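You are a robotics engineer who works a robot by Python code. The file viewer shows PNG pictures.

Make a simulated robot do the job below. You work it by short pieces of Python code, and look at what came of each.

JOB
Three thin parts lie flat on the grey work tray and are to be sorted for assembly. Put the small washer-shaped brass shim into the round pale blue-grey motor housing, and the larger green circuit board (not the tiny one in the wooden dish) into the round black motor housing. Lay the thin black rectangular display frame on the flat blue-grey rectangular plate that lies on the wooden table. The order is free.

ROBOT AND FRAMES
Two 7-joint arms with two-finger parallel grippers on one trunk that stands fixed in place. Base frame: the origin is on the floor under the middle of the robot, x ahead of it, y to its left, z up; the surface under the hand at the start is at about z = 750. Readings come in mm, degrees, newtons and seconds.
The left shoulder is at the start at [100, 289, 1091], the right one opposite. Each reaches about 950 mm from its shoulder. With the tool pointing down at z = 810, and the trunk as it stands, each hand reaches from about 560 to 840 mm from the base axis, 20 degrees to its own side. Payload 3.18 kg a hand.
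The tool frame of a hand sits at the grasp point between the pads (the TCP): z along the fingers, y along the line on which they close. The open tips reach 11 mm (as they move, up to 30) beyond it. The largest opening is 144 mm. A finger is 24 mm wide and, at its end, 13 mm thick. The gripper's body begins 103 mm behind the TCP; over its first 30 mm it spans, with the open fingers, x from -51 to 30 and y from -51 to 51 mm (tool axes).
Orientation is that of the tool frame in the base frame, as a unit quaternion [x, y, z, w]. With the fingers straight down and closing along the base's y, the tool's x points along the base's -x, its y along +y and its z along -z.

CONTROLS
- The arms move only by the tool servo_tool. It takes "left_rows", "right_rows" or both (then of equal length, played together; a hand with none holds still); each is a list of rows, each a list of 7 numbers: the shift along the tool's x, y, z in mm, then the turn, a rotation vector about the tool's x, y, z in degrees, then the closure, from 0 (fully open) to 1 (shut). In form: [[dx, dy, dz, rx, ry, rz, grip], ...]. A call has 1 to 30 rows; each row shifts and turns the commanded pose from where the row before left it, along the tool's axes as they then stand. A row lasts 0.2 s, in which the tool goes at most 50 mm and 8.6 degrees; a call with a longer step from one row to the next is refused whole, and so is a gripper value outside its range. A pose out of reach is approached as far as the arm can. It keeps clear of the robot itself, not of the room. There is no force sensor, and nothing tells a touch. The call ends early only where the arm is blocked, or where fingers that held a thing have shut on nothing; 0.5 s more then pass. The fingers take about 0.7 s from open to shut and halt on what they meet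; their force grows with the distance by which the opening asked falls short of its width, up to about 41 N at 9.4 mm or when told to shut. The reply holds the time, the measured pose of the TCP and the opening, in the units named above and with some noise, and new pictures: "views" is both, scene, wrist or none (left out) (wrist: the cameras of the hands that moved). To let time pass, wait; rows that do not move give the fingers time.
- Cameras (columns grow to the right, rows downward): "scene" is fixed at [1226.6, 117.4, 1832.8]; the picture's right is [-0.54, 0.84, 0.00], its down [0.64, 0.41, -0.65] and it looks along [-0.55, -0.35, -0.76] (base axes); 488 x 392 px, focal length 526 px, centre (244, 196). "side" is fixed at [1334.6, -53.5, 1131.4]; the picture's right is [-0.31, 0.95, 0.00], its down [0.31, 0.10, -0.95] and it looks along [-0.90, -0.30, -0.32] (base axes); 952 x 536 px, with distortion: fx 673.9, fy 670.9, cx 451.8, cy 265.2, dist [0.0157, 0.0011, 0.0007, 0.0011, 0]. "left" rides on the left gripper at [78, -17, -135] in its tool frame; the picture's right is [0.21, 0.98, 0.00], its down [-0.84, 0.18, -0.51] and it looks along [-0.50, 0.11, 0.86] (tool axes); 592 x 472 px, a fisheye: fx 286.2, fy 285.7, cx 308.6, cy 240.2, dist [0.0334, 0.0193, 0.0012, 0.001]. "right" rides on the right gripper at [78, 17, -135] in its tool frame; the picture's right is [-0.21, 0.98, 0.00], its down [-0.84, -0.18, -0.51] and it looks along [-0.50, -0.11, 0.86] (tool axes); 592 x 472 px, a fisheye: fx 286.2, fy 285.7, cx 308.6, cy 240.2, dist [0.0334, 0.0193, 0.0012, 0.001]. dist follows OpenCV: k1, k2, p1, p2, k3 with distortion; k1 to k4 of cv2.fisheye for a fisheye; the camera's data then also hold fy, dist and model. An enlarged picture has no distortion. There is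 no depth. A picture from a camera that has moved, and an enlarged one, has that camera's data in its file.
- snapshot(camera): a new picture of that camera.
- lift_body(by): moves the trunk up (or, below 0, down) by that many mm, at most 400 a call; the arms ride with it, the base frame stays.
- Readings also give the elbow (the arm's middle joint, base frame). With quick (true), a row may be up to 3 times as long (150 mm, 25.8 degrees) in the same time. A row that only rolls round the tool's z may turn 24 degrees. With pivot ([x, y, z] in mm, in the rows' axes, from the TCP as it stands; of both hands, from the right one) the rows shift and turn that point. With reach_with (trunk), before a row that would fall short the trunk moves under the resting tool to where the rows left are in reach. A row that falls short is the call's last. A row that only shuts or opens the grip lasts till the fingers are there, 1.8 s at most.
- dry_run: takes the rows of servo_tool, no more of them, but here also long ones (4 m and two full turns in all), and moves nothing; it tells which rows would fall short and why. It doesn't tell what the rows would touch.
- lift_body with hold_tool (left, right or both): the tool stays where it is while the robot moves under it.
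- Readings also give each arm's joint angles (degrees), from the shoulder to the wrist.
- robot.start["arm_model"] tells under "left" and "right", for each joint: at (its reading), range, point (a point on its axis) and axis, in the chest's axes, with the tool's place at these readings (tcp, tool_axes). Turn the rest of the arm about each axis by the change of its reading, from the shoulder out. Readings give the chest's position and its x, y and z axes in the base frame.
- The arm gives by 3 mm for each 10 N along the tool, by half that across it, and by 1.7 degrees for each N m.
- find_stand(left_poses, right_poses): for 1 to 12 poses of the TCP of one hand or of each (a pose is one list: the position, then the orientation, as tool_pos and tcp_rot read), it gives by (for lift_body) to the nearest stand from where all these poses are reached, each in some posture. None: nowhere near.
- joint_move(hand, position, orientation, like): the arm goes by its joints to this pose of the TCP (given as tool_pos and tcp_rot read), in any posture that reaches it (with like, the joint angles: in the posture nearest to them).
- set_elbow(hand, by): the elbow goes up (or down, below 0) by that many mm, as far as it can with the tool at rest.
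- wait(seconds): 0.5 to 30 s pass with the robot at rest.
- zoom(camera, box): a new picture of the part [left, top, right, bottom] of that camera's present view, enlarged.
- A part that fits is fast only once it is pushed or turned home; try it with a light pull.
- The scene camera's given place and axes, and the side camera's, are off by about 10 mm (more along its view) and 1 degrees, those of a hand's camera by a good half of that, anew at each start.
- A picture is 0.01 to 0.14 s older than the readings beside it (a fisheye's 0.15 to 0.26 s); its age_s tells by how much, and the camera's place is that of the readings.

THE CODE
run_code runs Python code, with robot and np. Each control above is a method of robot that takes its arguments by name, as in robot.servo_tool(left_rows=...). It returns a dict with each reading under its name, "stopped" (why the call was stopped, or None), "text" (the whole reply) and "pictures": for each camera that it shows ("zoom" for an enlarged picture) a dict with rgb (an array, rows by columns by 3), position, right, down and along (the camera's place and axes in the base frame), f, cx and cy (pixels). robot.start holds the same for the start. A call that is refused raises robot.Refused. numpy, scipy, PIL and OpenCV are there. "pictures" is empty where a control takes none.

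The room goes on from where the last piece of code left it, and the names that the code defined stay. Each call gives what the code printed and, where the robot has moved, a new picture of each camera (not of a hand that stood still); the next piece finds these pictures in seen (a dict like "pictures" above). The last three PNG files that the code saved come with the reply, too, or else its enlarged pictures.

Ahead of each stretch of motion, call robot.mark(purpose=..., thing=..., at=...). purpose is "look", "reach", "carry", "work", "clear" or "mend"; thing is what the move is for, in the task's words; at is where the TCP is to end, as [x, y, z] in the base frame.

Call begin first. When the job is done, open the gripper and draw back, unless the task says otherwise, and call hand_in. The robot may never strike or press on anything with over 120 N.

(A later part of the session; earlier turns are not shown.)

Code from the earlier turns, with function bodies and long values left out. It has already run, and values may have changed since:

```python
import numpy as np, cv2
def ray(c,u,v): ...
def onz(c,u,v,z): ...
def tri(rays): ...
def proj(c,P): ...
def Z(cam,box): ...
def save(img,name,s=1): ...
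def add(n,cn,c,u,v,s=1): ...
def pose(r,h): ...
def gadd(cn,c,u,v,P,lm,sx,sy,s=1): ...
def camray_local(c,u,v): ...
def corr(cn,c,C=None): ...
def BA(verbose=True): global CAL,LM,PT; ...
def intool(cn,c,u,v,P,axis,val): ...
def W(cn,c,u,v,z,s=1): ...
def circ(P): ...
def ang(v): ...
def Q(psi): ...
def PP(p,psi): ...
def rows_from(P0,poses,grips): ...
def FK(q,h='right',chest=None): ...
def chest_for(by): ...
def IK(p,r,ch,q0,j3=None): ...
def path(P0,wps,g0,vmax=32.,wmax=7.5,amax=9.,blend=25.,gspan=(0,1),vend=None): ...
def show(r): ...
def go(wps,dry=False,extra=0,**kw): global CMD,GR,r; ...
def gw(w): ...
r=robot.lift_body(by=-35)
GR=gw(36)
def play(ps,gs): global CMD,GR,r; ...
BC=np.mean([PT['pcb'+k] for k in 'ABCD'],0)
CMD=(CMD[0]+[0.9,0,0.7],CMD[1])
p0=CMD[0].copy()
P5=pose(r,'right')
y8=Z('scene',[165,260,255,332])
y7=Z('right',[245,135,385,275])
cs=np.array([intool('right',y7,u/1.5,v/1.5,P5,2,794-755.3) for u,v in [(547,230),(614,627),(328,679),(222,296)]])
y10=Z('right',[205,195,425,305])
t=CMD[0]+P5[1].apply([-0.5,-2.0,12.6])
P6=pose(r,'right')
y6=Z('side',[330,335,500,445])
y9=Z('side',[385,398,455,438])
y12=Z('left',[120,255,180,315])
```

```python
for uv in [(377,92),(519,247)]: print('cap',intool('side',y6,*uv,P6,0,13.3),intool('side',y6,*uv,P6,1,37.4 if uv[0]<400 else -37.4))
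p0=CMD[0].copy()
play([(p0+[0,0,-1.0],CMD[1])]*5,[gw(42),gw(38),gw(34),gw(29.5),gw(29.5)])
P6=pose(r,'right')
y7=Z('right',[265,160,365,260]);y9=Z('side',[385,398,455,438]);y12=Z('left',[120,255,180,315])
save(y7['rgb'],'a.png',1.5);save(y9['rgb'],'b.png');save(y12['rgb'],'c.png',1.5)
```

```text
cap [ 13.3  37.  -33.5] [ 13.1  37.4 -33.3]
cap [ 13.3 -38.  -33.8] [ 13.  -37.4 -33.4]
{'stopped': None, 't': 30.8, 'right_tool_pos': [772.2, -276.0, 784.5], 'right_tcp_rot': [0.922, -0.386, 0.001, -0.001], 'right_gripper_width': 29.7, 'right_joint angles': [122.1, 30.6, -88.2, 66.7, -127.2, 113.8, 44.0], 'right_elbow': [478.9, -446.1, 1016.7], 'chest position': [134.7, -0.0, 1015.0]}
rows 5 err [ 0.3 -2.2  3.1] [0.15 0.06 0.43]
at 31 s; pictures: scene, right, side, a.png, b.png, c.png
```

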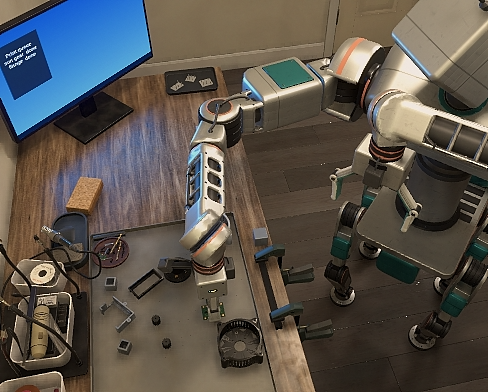

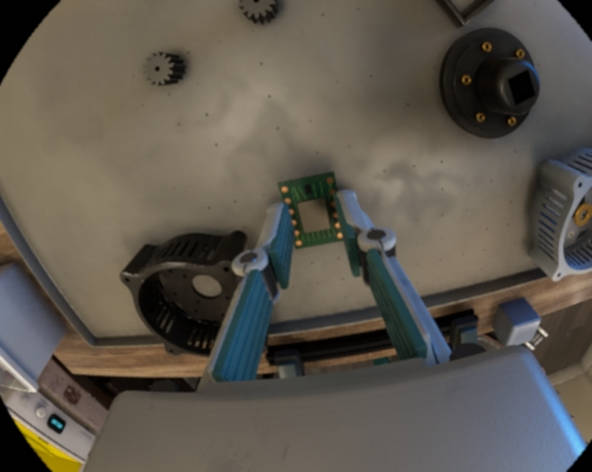

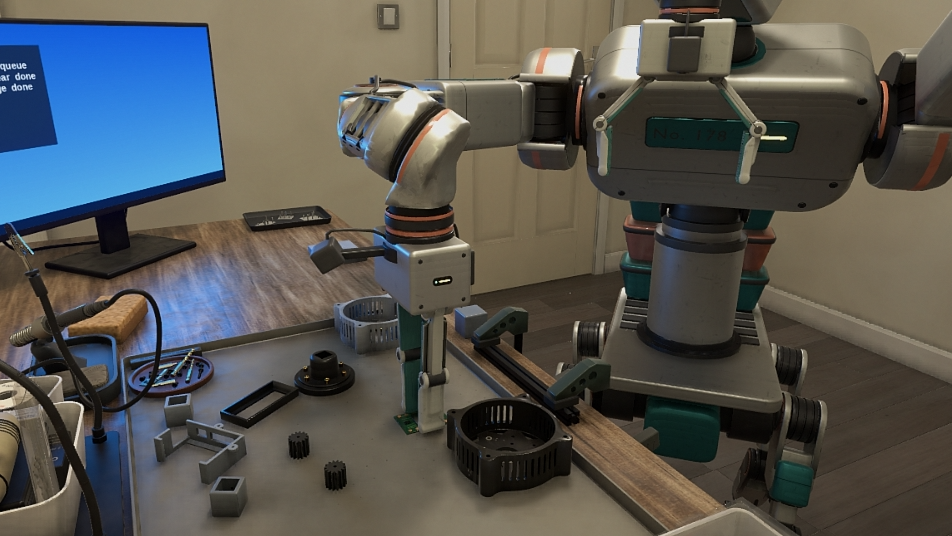

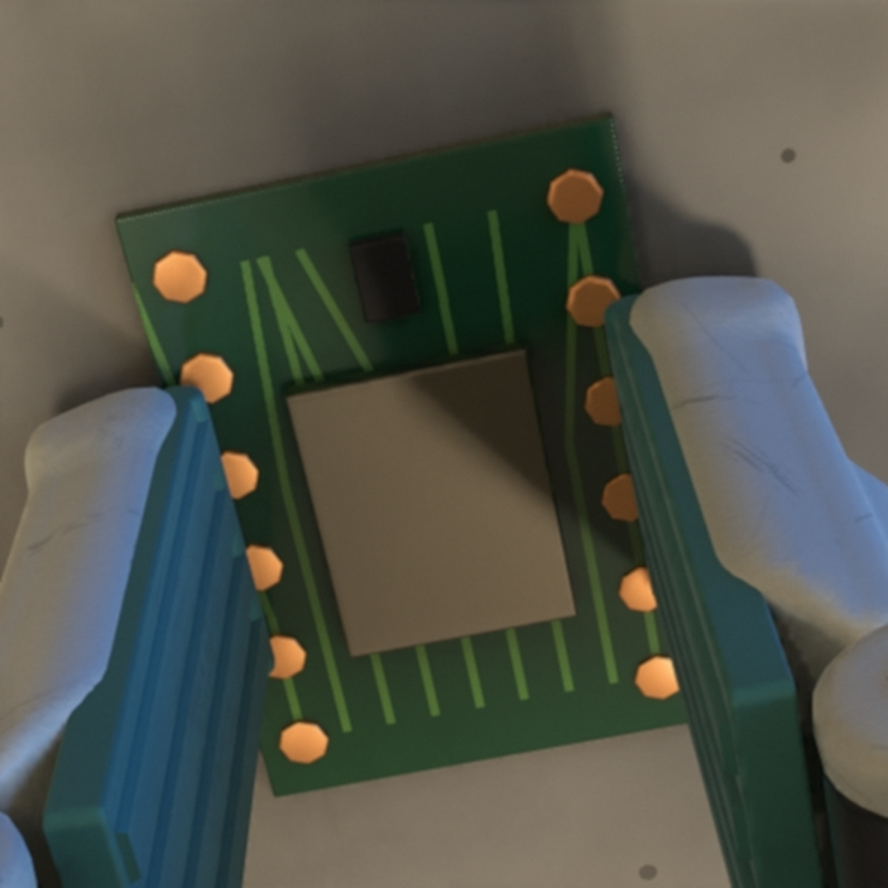

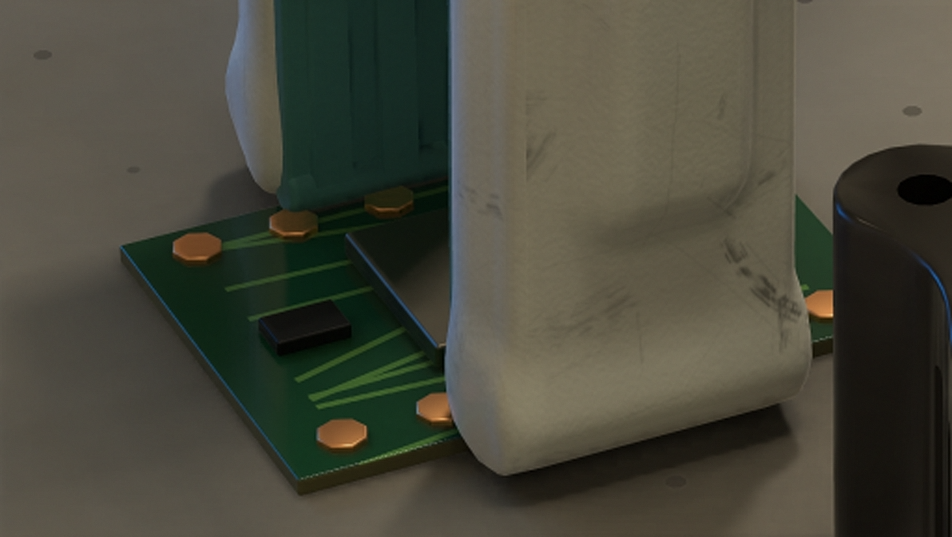

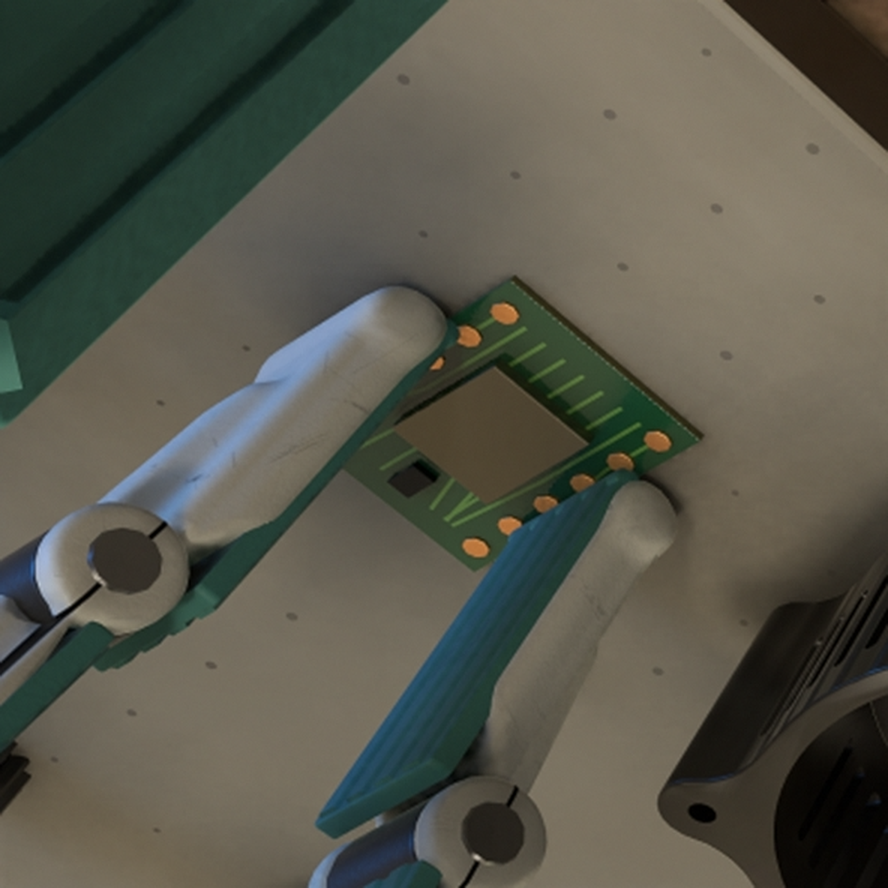

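```python
cs=np.array([intool('right',y7,u/1.5,v/1.5,P6,2,784.5-755.3+.5) for u,v in [(611,118),(274,797),(116,219)]]);print(cs,(cs[0]+cs[1])/2)
robot.mark(purpose='mend',thing='larger green circuit board',at=[772,-275.5,782.3])
p0=CMD[0].copy();Rr=CMD[1]
play([(p0+[0,0,5],Rr),(p0+[0,0,6],Rr),(p0+[0,0,6.1],Rr),(p0+[0,0,4],Rr),(p0+[0,0,-.3],Rr)],[gw(29.5),gw(41),gw(41),gw(41),gw(41)])
y9=Z('side',[385,398,455,438]);save(y9['rgb'],'a.png')
if r['right_tool_pos'][2]<783.0:
    play([CMD],[gw(34)])
P6=pose(r,'right')
y7=Z('right',[265,160,365,260]);y9=Z('side',[385,398,455,438])
save(y7['rgb'],'c.png',1.5);save(y9['rgb'],'b.png')
```

```text
[[ 23.8  14.5  29.7]
 [-26.4 -21.5  29.7]
 [ 23.8 -21.4  29.7]] [-1.3 -3.5 29.7]
{'stopped': None, 't': 32.2, 'right_tool_pos': [772.4, -274.1, 783.4], 'right_tcp_rot': [0.922, -0.386, 0.001, -0.001], 'right_gripper_width': 40.3, 'right_joint angles': [122.0, 30.7, -88.2, 66.8, -127.2, 113.6, 44.1], 'right_elbow': [478.9, -446.1, 1016.7], 'chest position': [134.7, -0.0, 1015.1]}
rows 5 err [ 0.5 -0.3  2.3] [0.15 0.06 0.43]
at 32 s; pictures: scene, right, side, a.png, c.png, b.png
```

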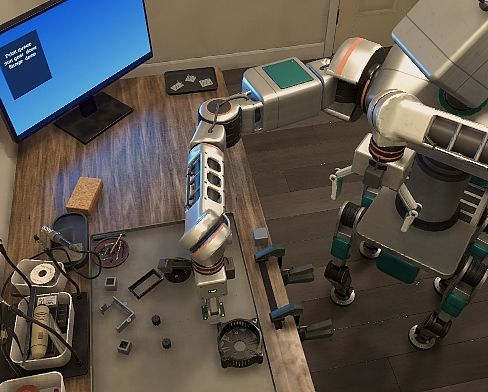

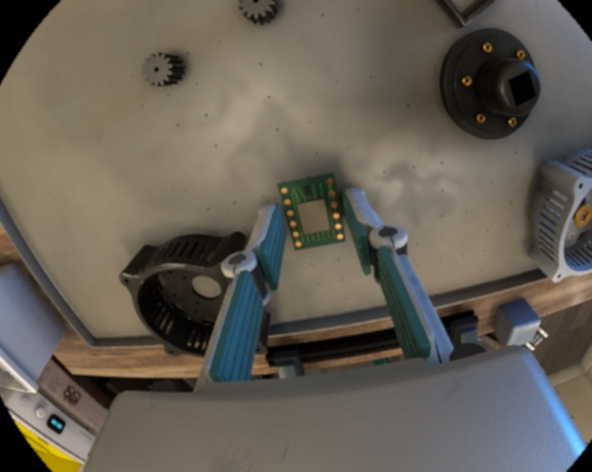

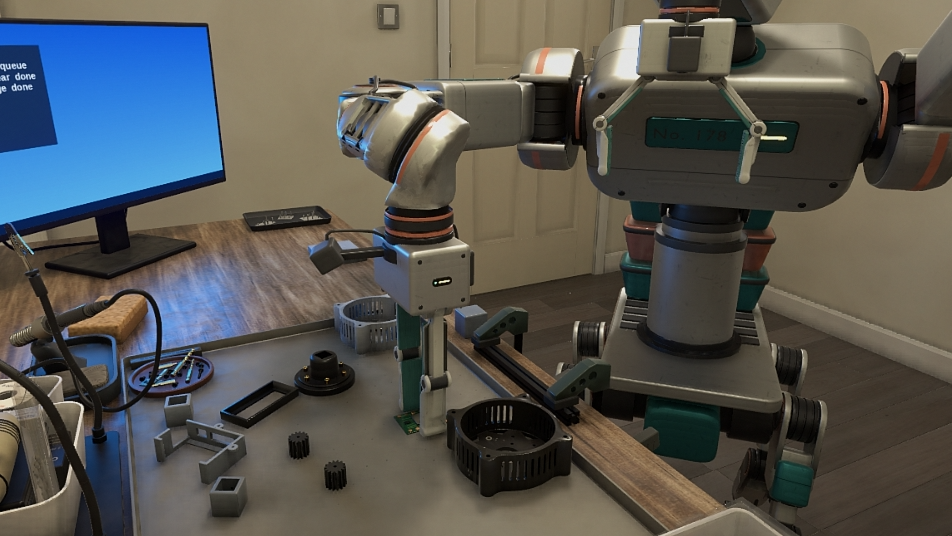

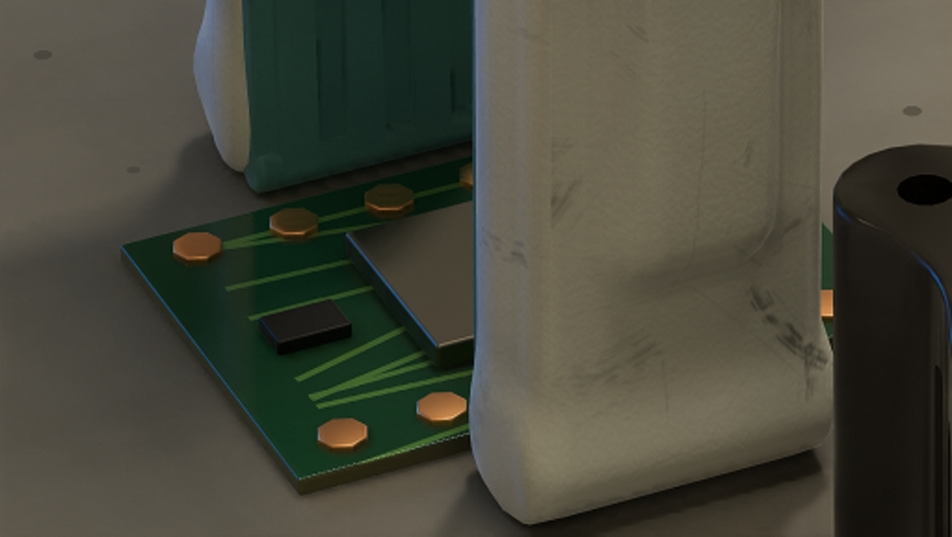

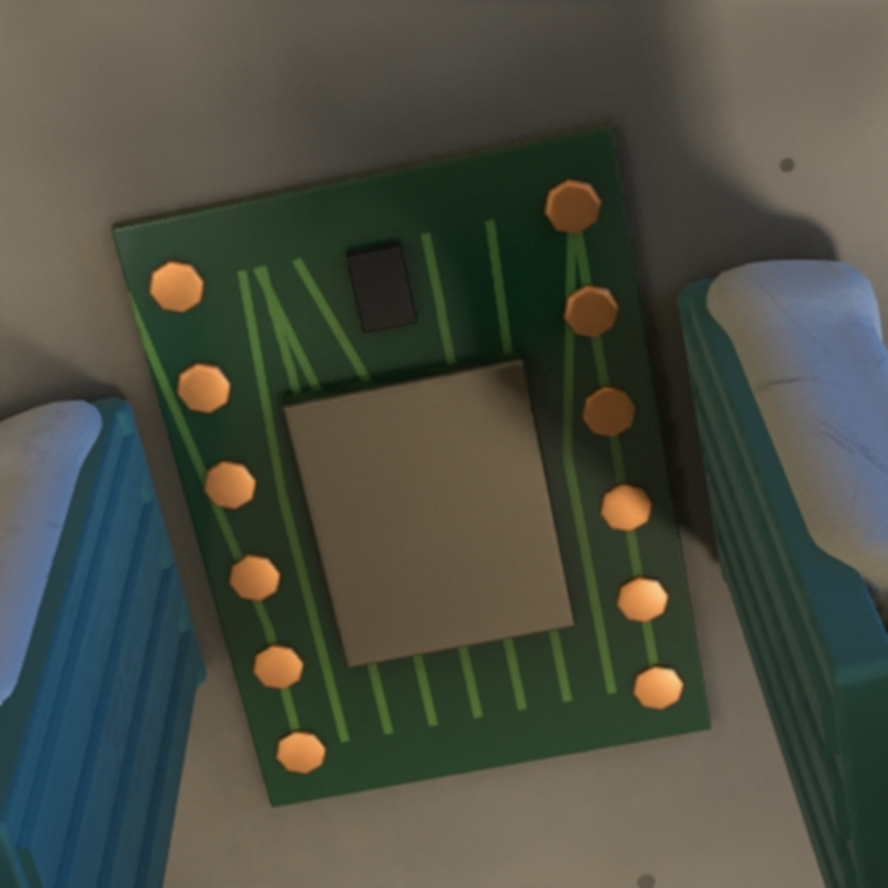

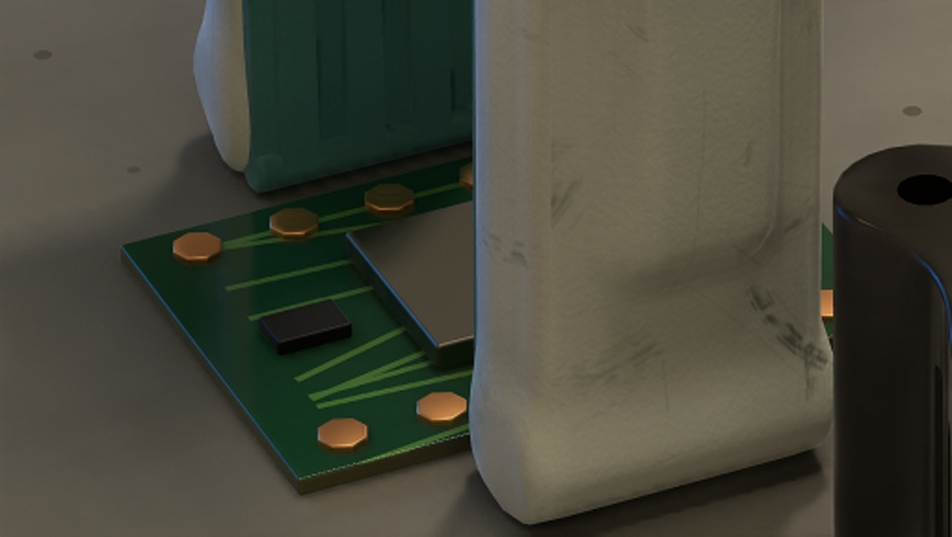

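```python
ya=Z('side',[385,340,465,395])
play([CMD],[gw(34)])
P6=pose(r,'right')
yb=Z('side',[385,340,465,395])
y7=Z('right',[265,160,365,260]);y9=Z('side',[385,398,455,438])
save(y7['rgb'],'c.png',1.5);save(y9['rgb'],'b.png');save(np.hstack([ya['rgb'][:,150:800],yb['rgb'][:,150:800]]),'a.png')
```

```text
{'stopped': None, 't': 32.8, 'right_tool_pos': [772.2, -274.2, 783.8], 'right_tcp_rot': [0.923, -0.385, 0.002, -0.001], 'right_gripper_width': 33.9, 'right_joint angles': [122.0, 30.7, -88.2, 66.8, -127.2, 113.6, 44.1], 'right_elbow': [483.6, -450.6, 1015.5], 'chest position': [134.5, 0.1, 1015.1]}
rows 1 err [ 0.3 -0.4  2.7] [0.19 0.17 0.28]
at 33 s; pictures: scene, right, side, c.png, b.png, a.png
```

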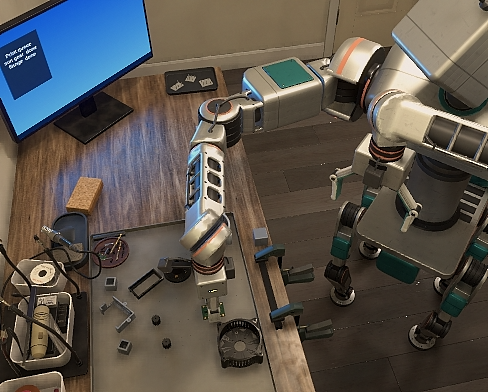

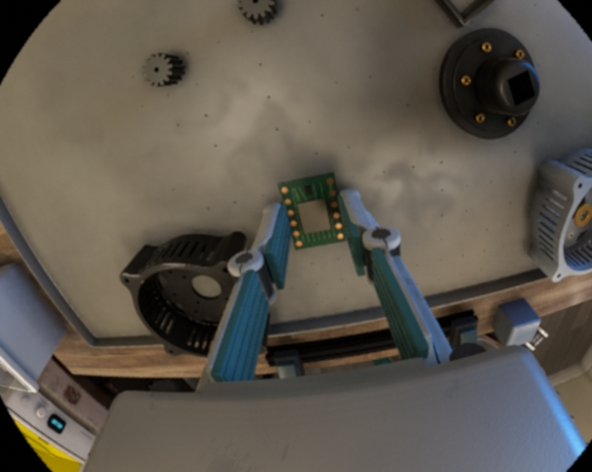

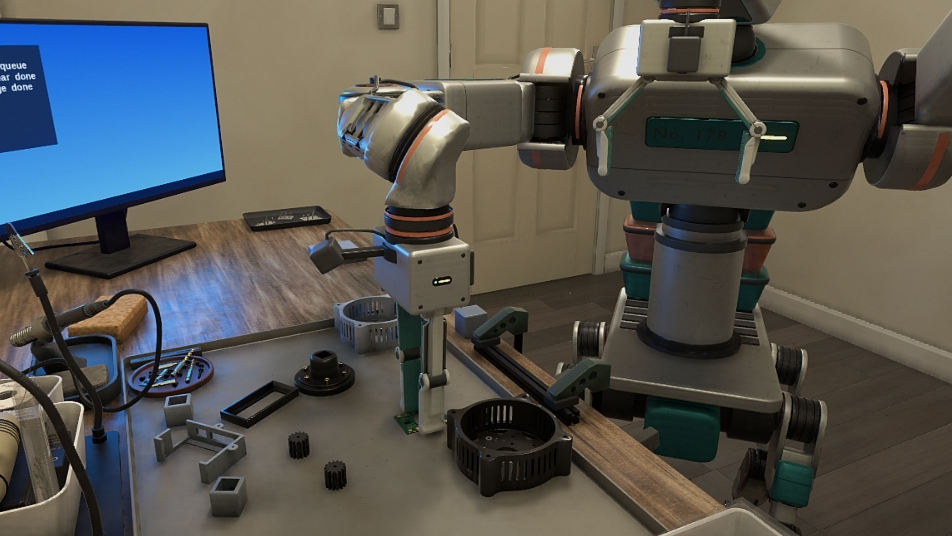

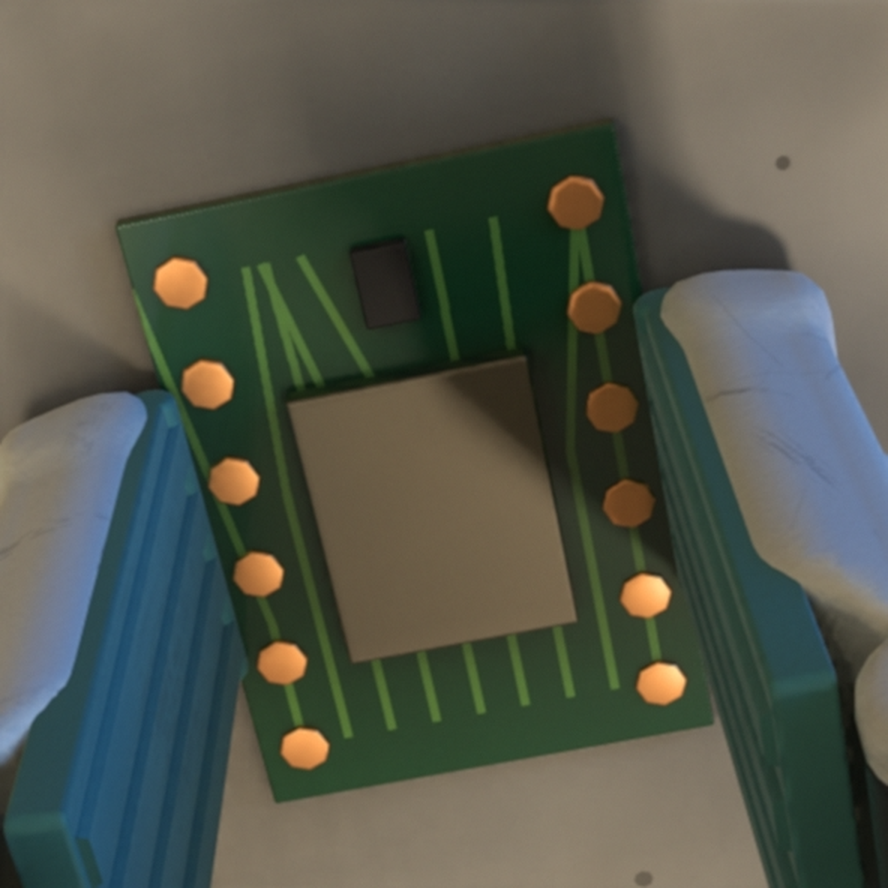

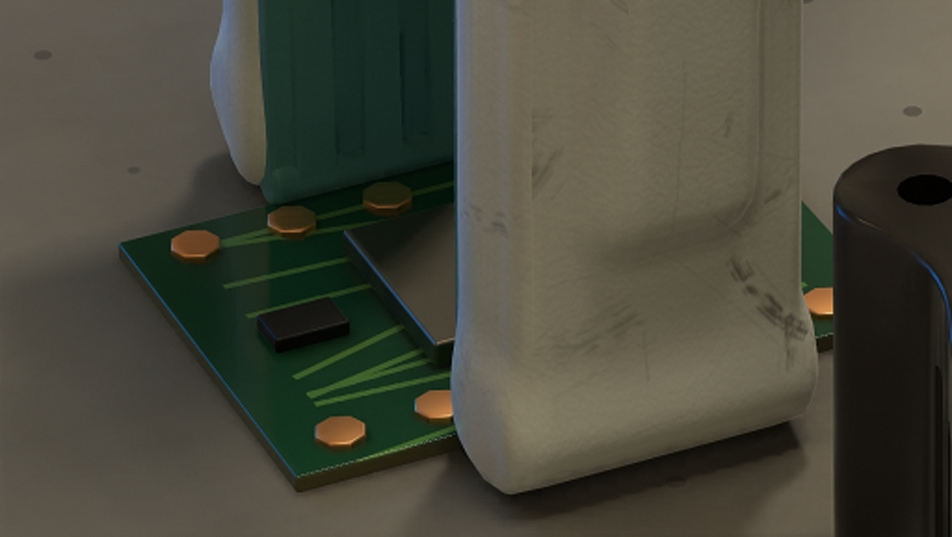

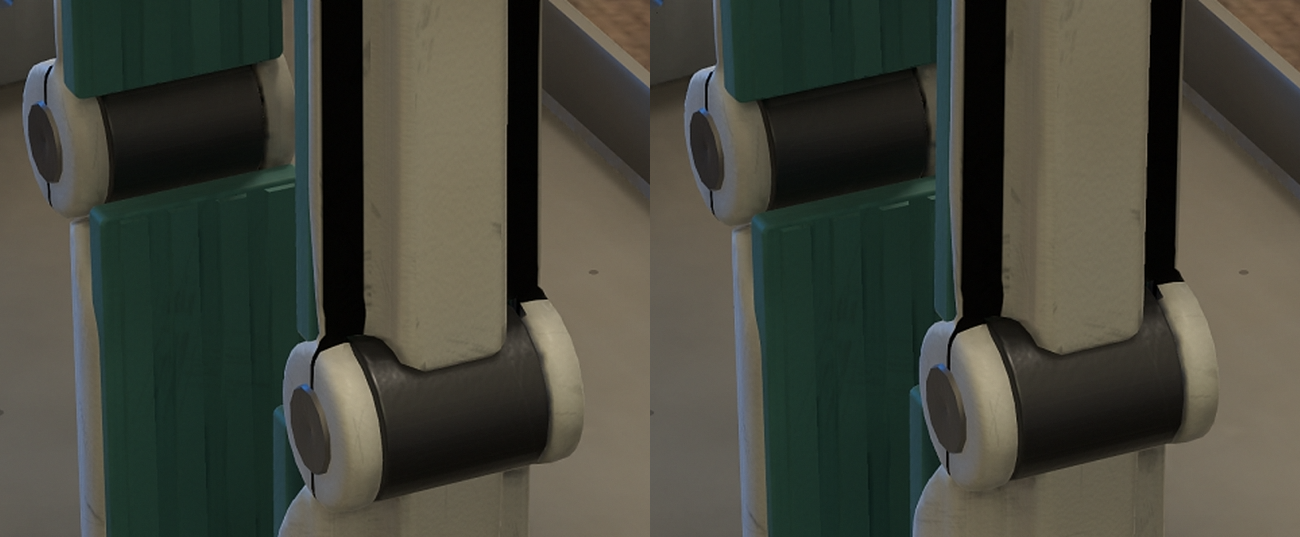

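```python
import os,glob
print(sorted(os.listdir('.')))
yw=Z('side',[340,190,500,320]);save(yw['rgb'],'a.png')
yl=Z('left',[130,265,170,305]);save(yl['rgb'],'b.png',1.5)
```

```text
['.link', '.mark', '.new', '.shown', 'a.png', 'b.png', 'c.png', 'd.png', 'e.png', 'f.png', 'now.json', 'pics', 'printed.txt']
at 33 s; pictures: a.png, b.png
```

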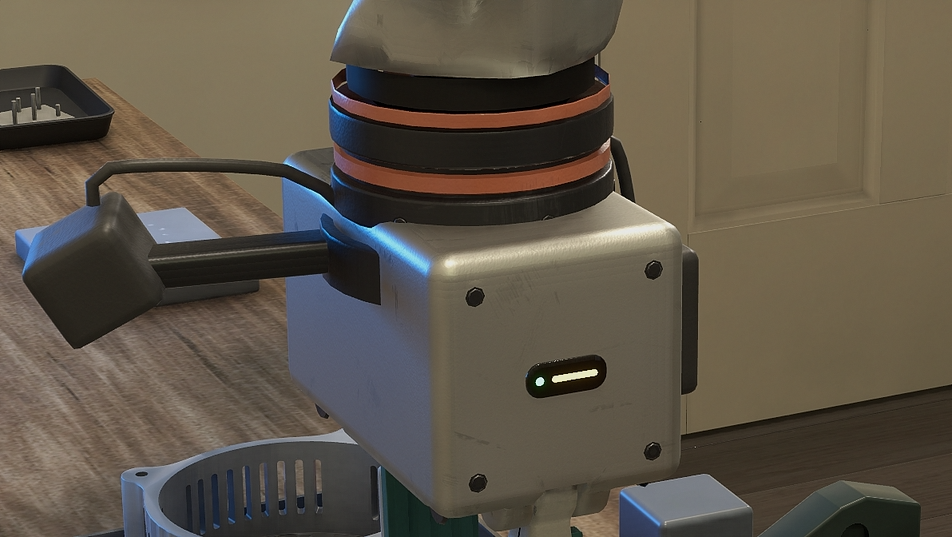

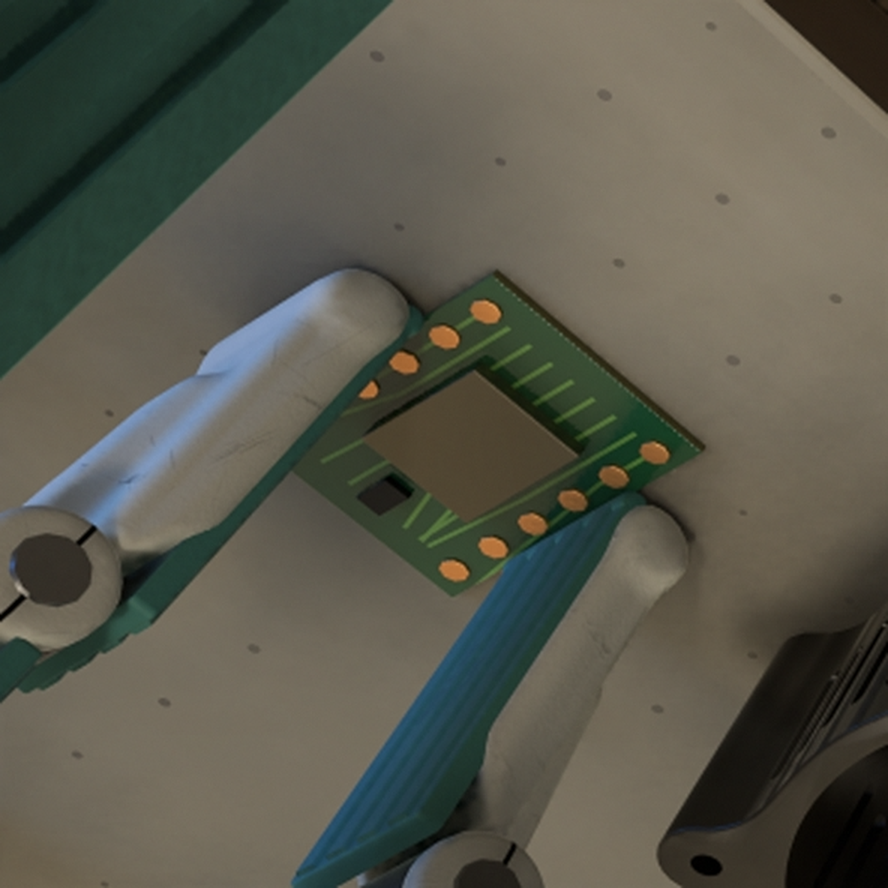

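```python
fs=sorted(glob.glob('pics/*side*.png'));print(fs)
ims=[cv2.GaussianBlur(cv2.imread(f,0).astype(np.float32),(0,0),.8) for f in fs[-5:]]
def shift(a,b,box,init):
    x0,y0,x1,y1=box;Wm=np.array([[1,0,x0+init[0]],[0,1,y0+init[1]]],np.float32)
    cc,Wm=cv2.findTransformECC(a[y0:y1,x0:x1].copy(),b,Wm,cv2.MOTION_TRANSLATION,(3,200,1e-7),None,1)
    return (Wm[:,2]-[x0,y0]).round(2)
for nm,box in [('forearm',(365,100,440,160)),('wrist',(390,150,450,205)),('rings',(395,208,447,238)),('body',(398,252,466,308)),('static',(470,400,570,490))]:
    print(nm,[list(shift(ims[1],im,box,(-1,-11) if i==0 else (0,0))) for i,im in enumerate(ims)])
```

```text
['pics/000_side.png', 'pics/001_side.png', 'pics/038_side.png', 'pics/055_side.png', 'pics/105_side.png', 'pics/120_side.png', 'pics/123_side.png', 'pics/130_side.png', 'pics/145_side.png', 'pics/151_side.png', 'pics/161_side.png', 'pics/169_side.png', 'pics/174_side.png', 'pics/180_side.png', 'pics/188_side.png', 'pics/196_side.png', 'pics/201_side.png', 'pics/206_side.png', 'pics/212_side.png']
forearm [[np.float64(-2.66), np.float64(-13.61)], [np.float64(0.0), np.float64(0.0)], [np.float64(0.94), np.float64(-0.94)], [np.float64(0.53), np.float64(-0.13)], [np.float64(0.54), np.float64(-0.63)]]
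wrist [[np.float64(-2.54), np.float64(-13.76)], [np.float64(0.0), np.float64(0.0)], [np.float64(1.15), np.float64(-1.05)], [np.float64(0.68), np.float64(-0.28)], [np.float64(0.7), np.float64(-0.85)]]
Traceback (most recent call last):
  File "code34", line 9, in <module>
    print(nm,[list(shift(ims[1],im,box,(-1,-11) if i==0 else (0,0))) for i,im in enumerate(ims)])
                   ~~~~~^^^^^^^^^^^^^^^^^^^^^^^^^^^^^^^^^^^^^^^^^^^
  File "code34", line 6, in shift
    cc,Wm=cv2.findTransformECC(a[y0:y1,x0:x1].copy(),b,Wm,cv2.MOTION_TRANSLATION,(3,200,1e-7),None,1)
          ~~~~~~~~~~~~~~~~~~~~^^^^^^^^^^^^^^^^^^^^^^^^^^^^^^^^^^^^^^^^^^^^^^^^^^^^^^^^^^^^^^^^^^^^^^^
cv2.error: OpenCV(4.12.0) /io/opencv/modules/video/src/ecc.cpp:589: error: (-7:Iterations do not converge) The algorithm stopped before its convergence. The correlation is going to be minimized. Images may be uncorrelated or non-overlapped in function 'findTransformECC'
at 33 s; pictures: none, as the robot has not moved
```

```python
u45=np.array([1,1,0])/2**.5
def onplane(cn,c,u,v,p,n):
    o,d=ray(corr(cn,c),u,v);return o+d*((p-o)@n)/(d@n)
sh=np.mean([W('side',y9,195,244,PT['pad1'][2])-PT['pad1'],W('side',y9,340,431,PT['pad7'][2])-PT['pad7']],0);print('board shift',sh.round(2))
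BC2=BC+sh
for nm,c,a,b,w in [('C',ya,(195,143),(460,429),40.8),('D',yb,(706-650+150,149),(946-650+150,410),34)]:
    h=w/2+14.4
    print(nm,onplane('side',c,*a,BC2-h*u45,u45).round(2),onplane('side',c,*b,BC2+h*u45,u45).round(2))
# board thickness from its near corner
pt=W('side',y9,298,478,755.4);print(pt,onplane('side',y9,298,492,pt,u45))
f1=Z('side',[585,160,625,182]);f2=Z('side',[725,166,765,188]);f3=Z('left',[140,170,180,210]);f4=Z('left',[412,226,458,272])
print(f1['f'],f3['f'])
save(np.vstack([f1['rgb'],f2['rgb']]),'a.png');save(np.hstack([f3['rgb'],f4['rgb']]),'b.png')
```

```text
board shift [1.21 1.04 0.  ]
C [ 756.68 -308.43  815.92] [ 806.16 -259.47  816.39]
D [ 759.15 -306.09  816.76] [ 803.73 -261.85  816.78]
[ 802.01457272 -279.68005445  755.4       ] [ 802.03676993 -279.70225166  754.21540066]
10345.8 2208.4
at 33 s; pictures: a.png, b.png
```

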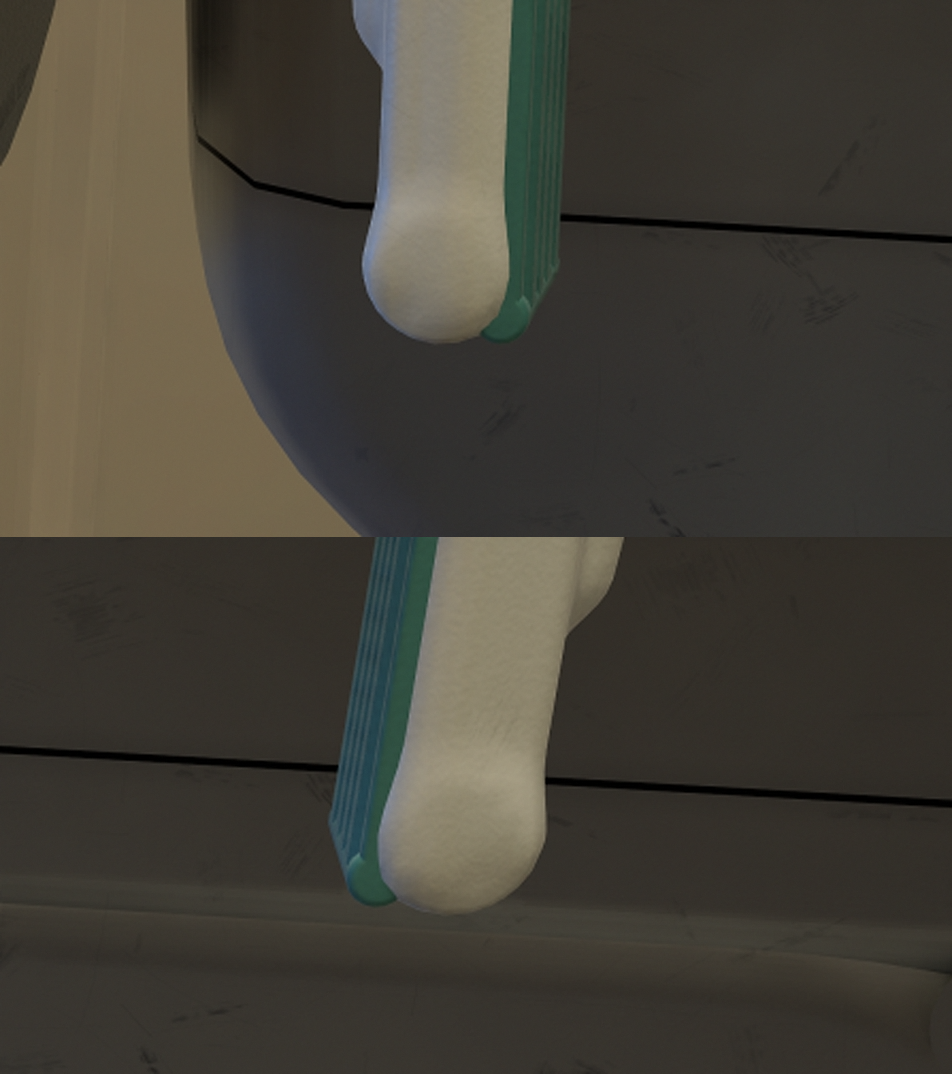

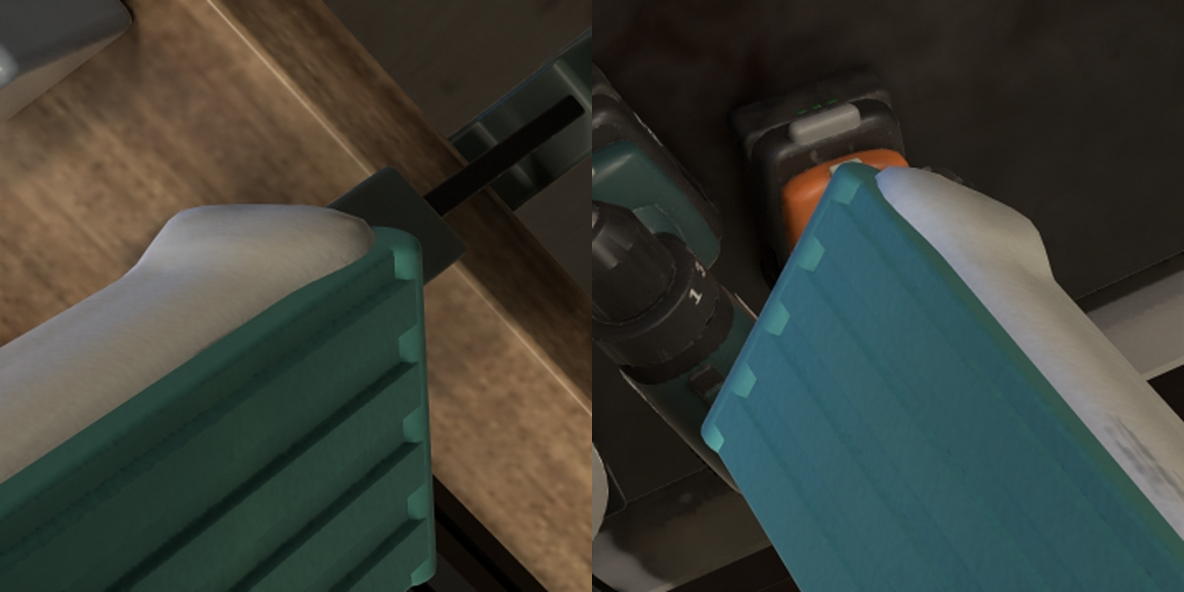

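```python
p0=CMD[0].copy();Rr=CMD[1];ZC=p0[2]+1.3   # commanded z of first touch
play([(p0+[0,0,-1.5],Rr),(p0+[0,0,-3.5],Rr),(p0+[0,0,-5],Rr)],[gw(37.5)]*3)
e1=Z('side',[385,398,455,438]);h1=Z('right',[265,160,365,260]);c1=Z('side',[385,340,465,395])
play([CMD],[gw(34.2)])
e2=Z('side',[385,398,455,438]);h2=Z('right',[265,160,365,260]);c2=Z('side',[385,340,465,395])
save(np.vstack([e1['rgb'],e2['rgb']]),'a.png');save(np.hstack([h1['rgb'],h2['rgb']]),'b.png',1.5);save(np.hstack([c1['rgb'][:,150:800],c2['rgb'][:,150:800]]),'c.png')
```

```text
{'stopped': None, 't': 33.6, 'right_tool_pos': [772.3, -273.9, 783.2], 'right_tcp_rot': [0.923, -0.385, 0.003, -0.002], 'right_gripper_width': 36.9, 'right_joint angles': [121.8, 30.7, -88.1, 66.9, -127.2, 113.3, 44.3], 'right_elbow': [483.1, -446.6, 1017.3], 'chest position': [134.4, -0.6, 1015.3]}
rows 3 err [ 0.4 -0.1  7.1] [0.34 0.23 0.28]
{'stopped': None, 't': 34.2, 'right_tool_pos': [772.3, -273.9, 783.2], 'right_tcp_rot': [0.923, -0.385, 0.003, -0.002], 'right_gripper_width': 34.3, 'right_joint angles': [121.9, 30.7, -88.2, 66.9, -127.3, 113.4, 44.3], 'right_elbow': [480.4, -448.6, 1015.5], 'chest position': [134.2, -0.6, 1015.1]}
rows 1 err [ 0.4 -0.1  7.1] [0.34 0.23 0.28]
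at 34 s; pictures: scene, side, a.png, b.png, c.png
```

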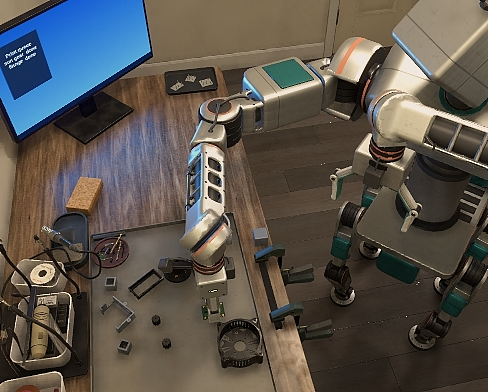

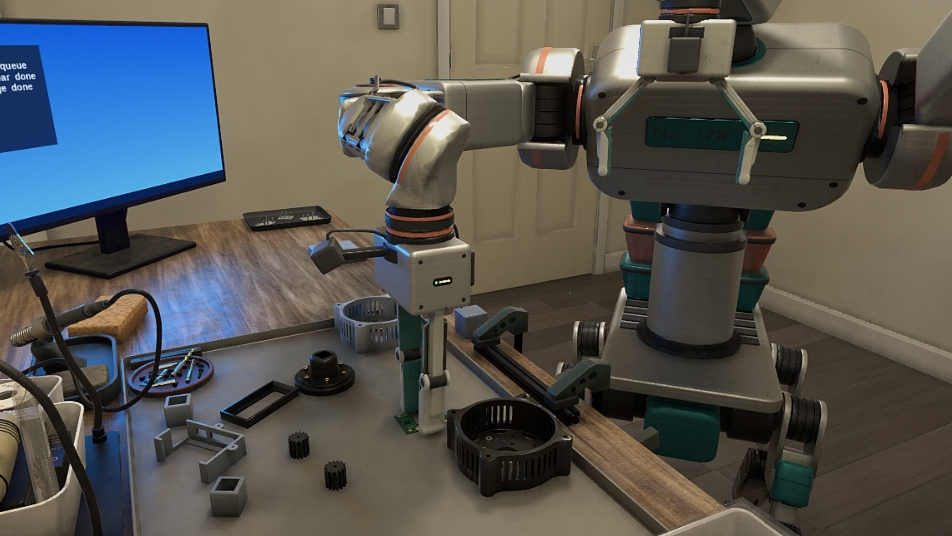

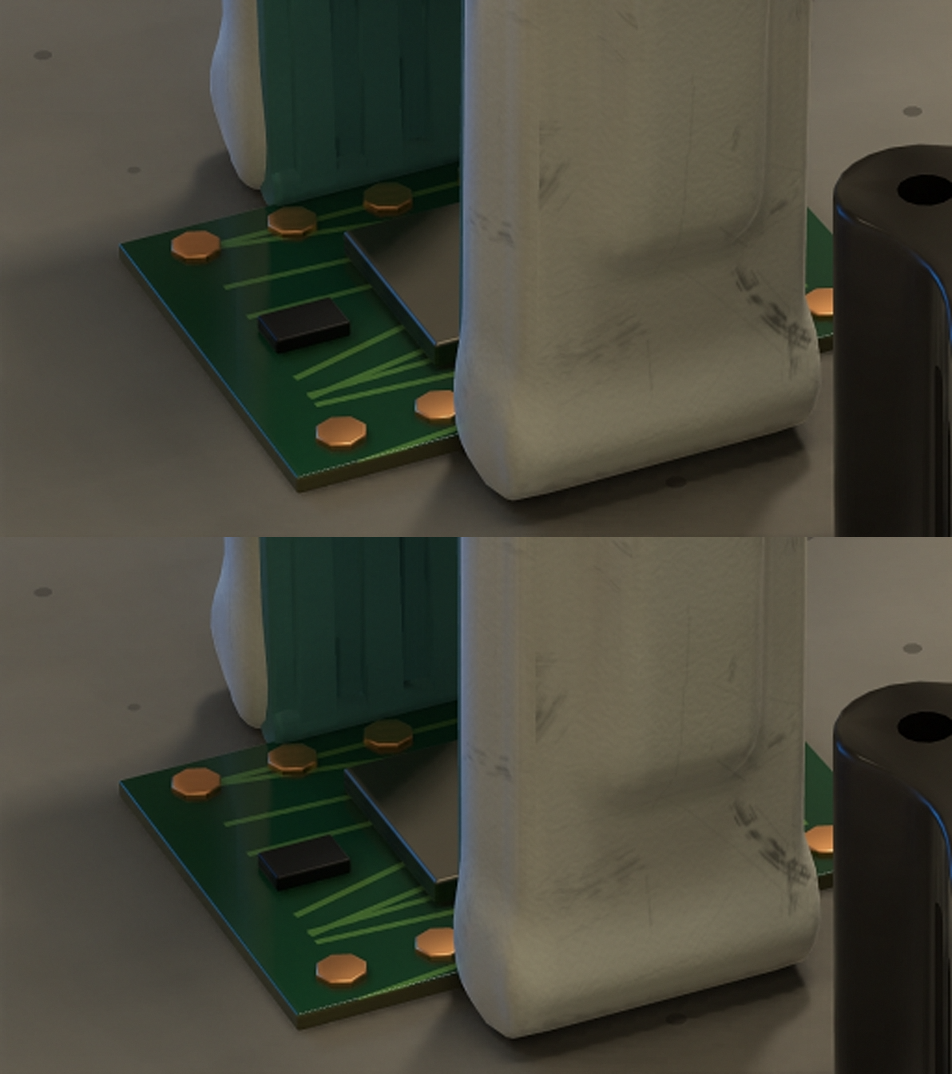

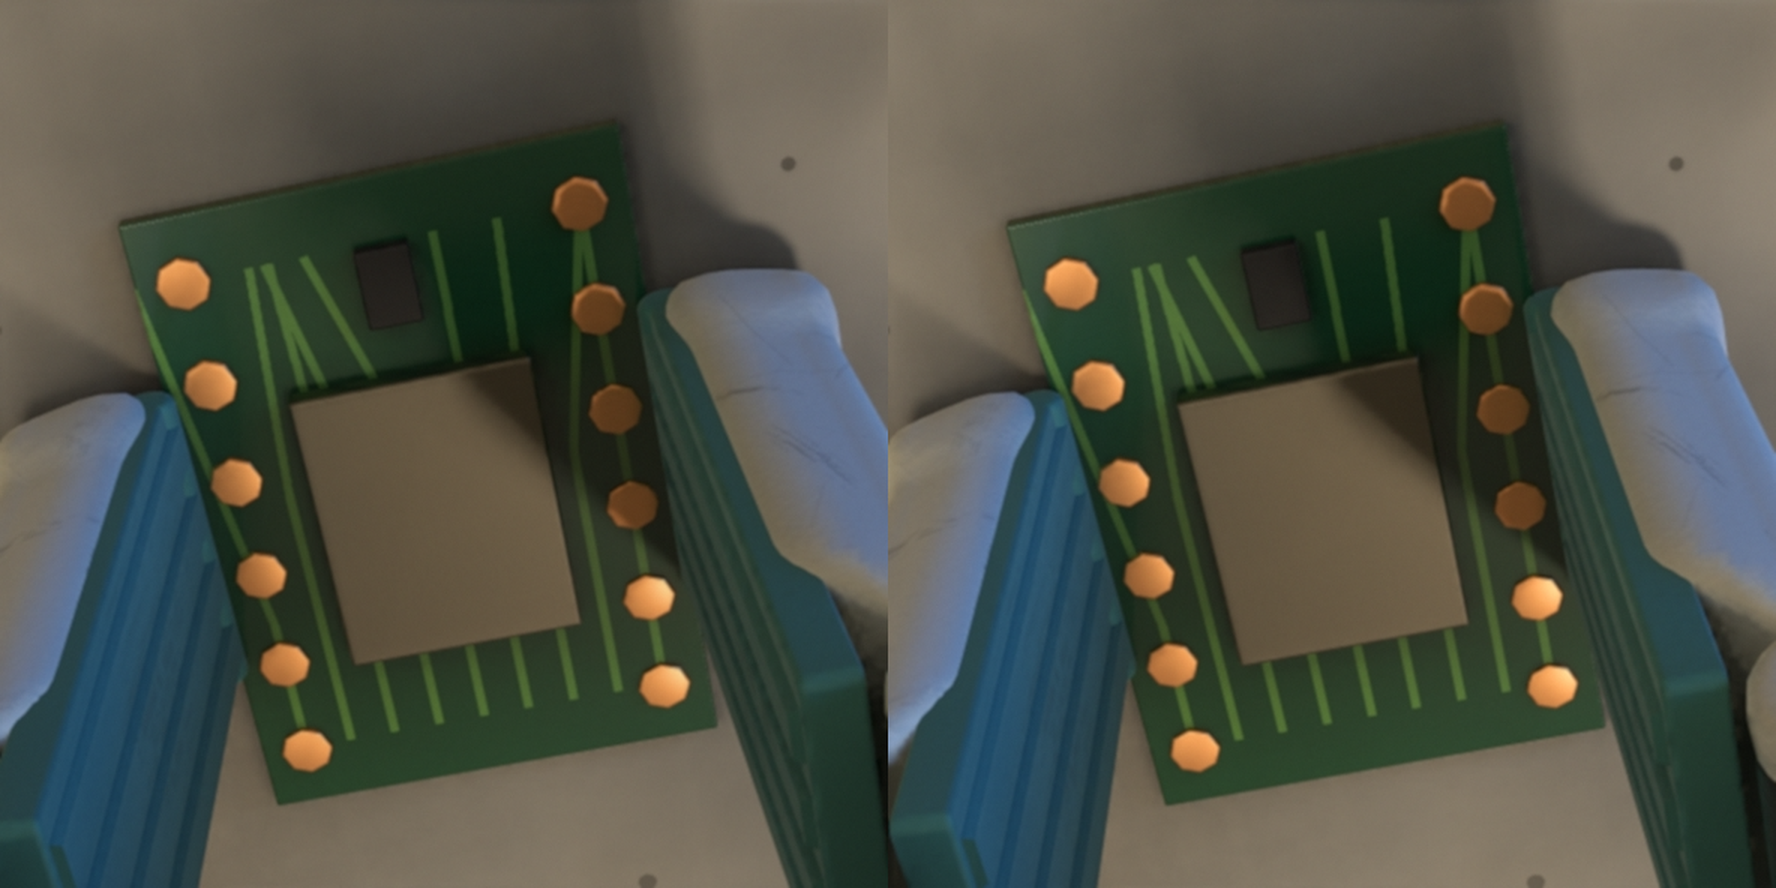

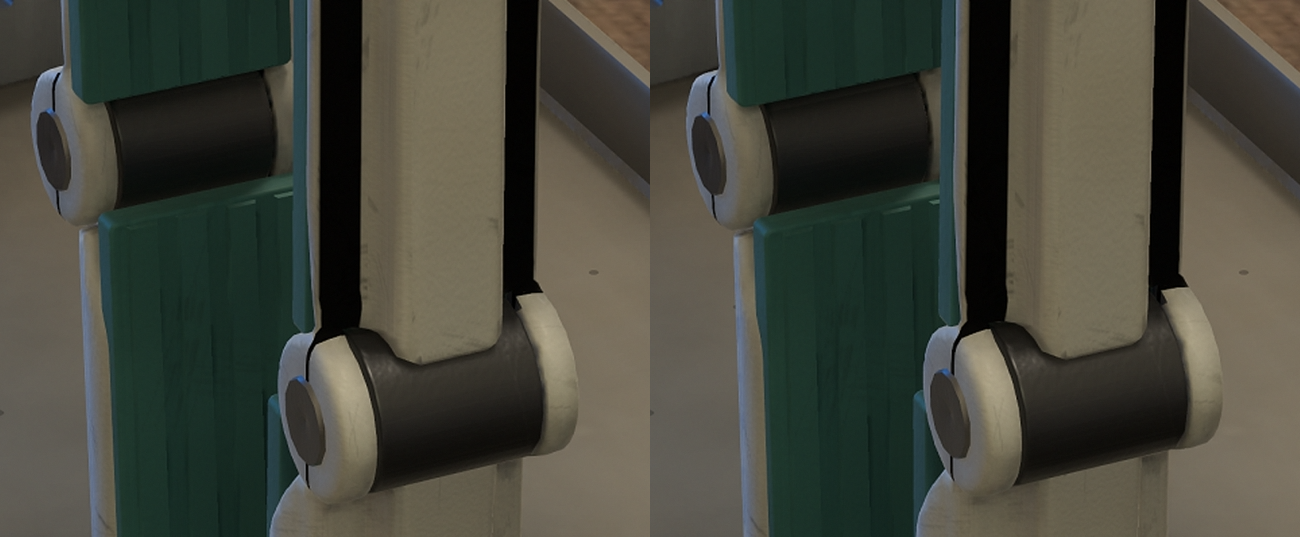

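```python
robot.mark(purpose='carry',thing='larger green circuit board',at=[808.7,-176.7,787.5])
p0=CMD[0].copy();Rr=CMD[1]
play([(p0+[0,0,d],Rr) for d in (2.5,5,7.5,10.5,14)],[GR]*5)
e2=Z('side',[385,398,455,438]);h2=Z('right',[265,160,365,260])
save(e2['rgb'],'a.png');save(h2['rgb'],'b.png',1.5)
```

```text
{'stopped': None, 't': 36.5, 'right_tool_pos': [771.9, -274.0, 787.4], 'right_tcp_rot': [0.923, -0.385, 0.003, -0.002], 'right_gripper_width': 34.0, 'right_joint angles': [122.6, 30.9, -88.3, 67.2, -127.1, 113.9, 44.2], 'right_elbow': [480.5, -448.0, 1018.1], 'chest position': [136.4, -0.3, 1014.4]}
rows 5 err [-0.  -0.2 -2.7] [0.34 0.23 0.28]
at 37 s; pictures: scene, right, side, a.png, b.png
```

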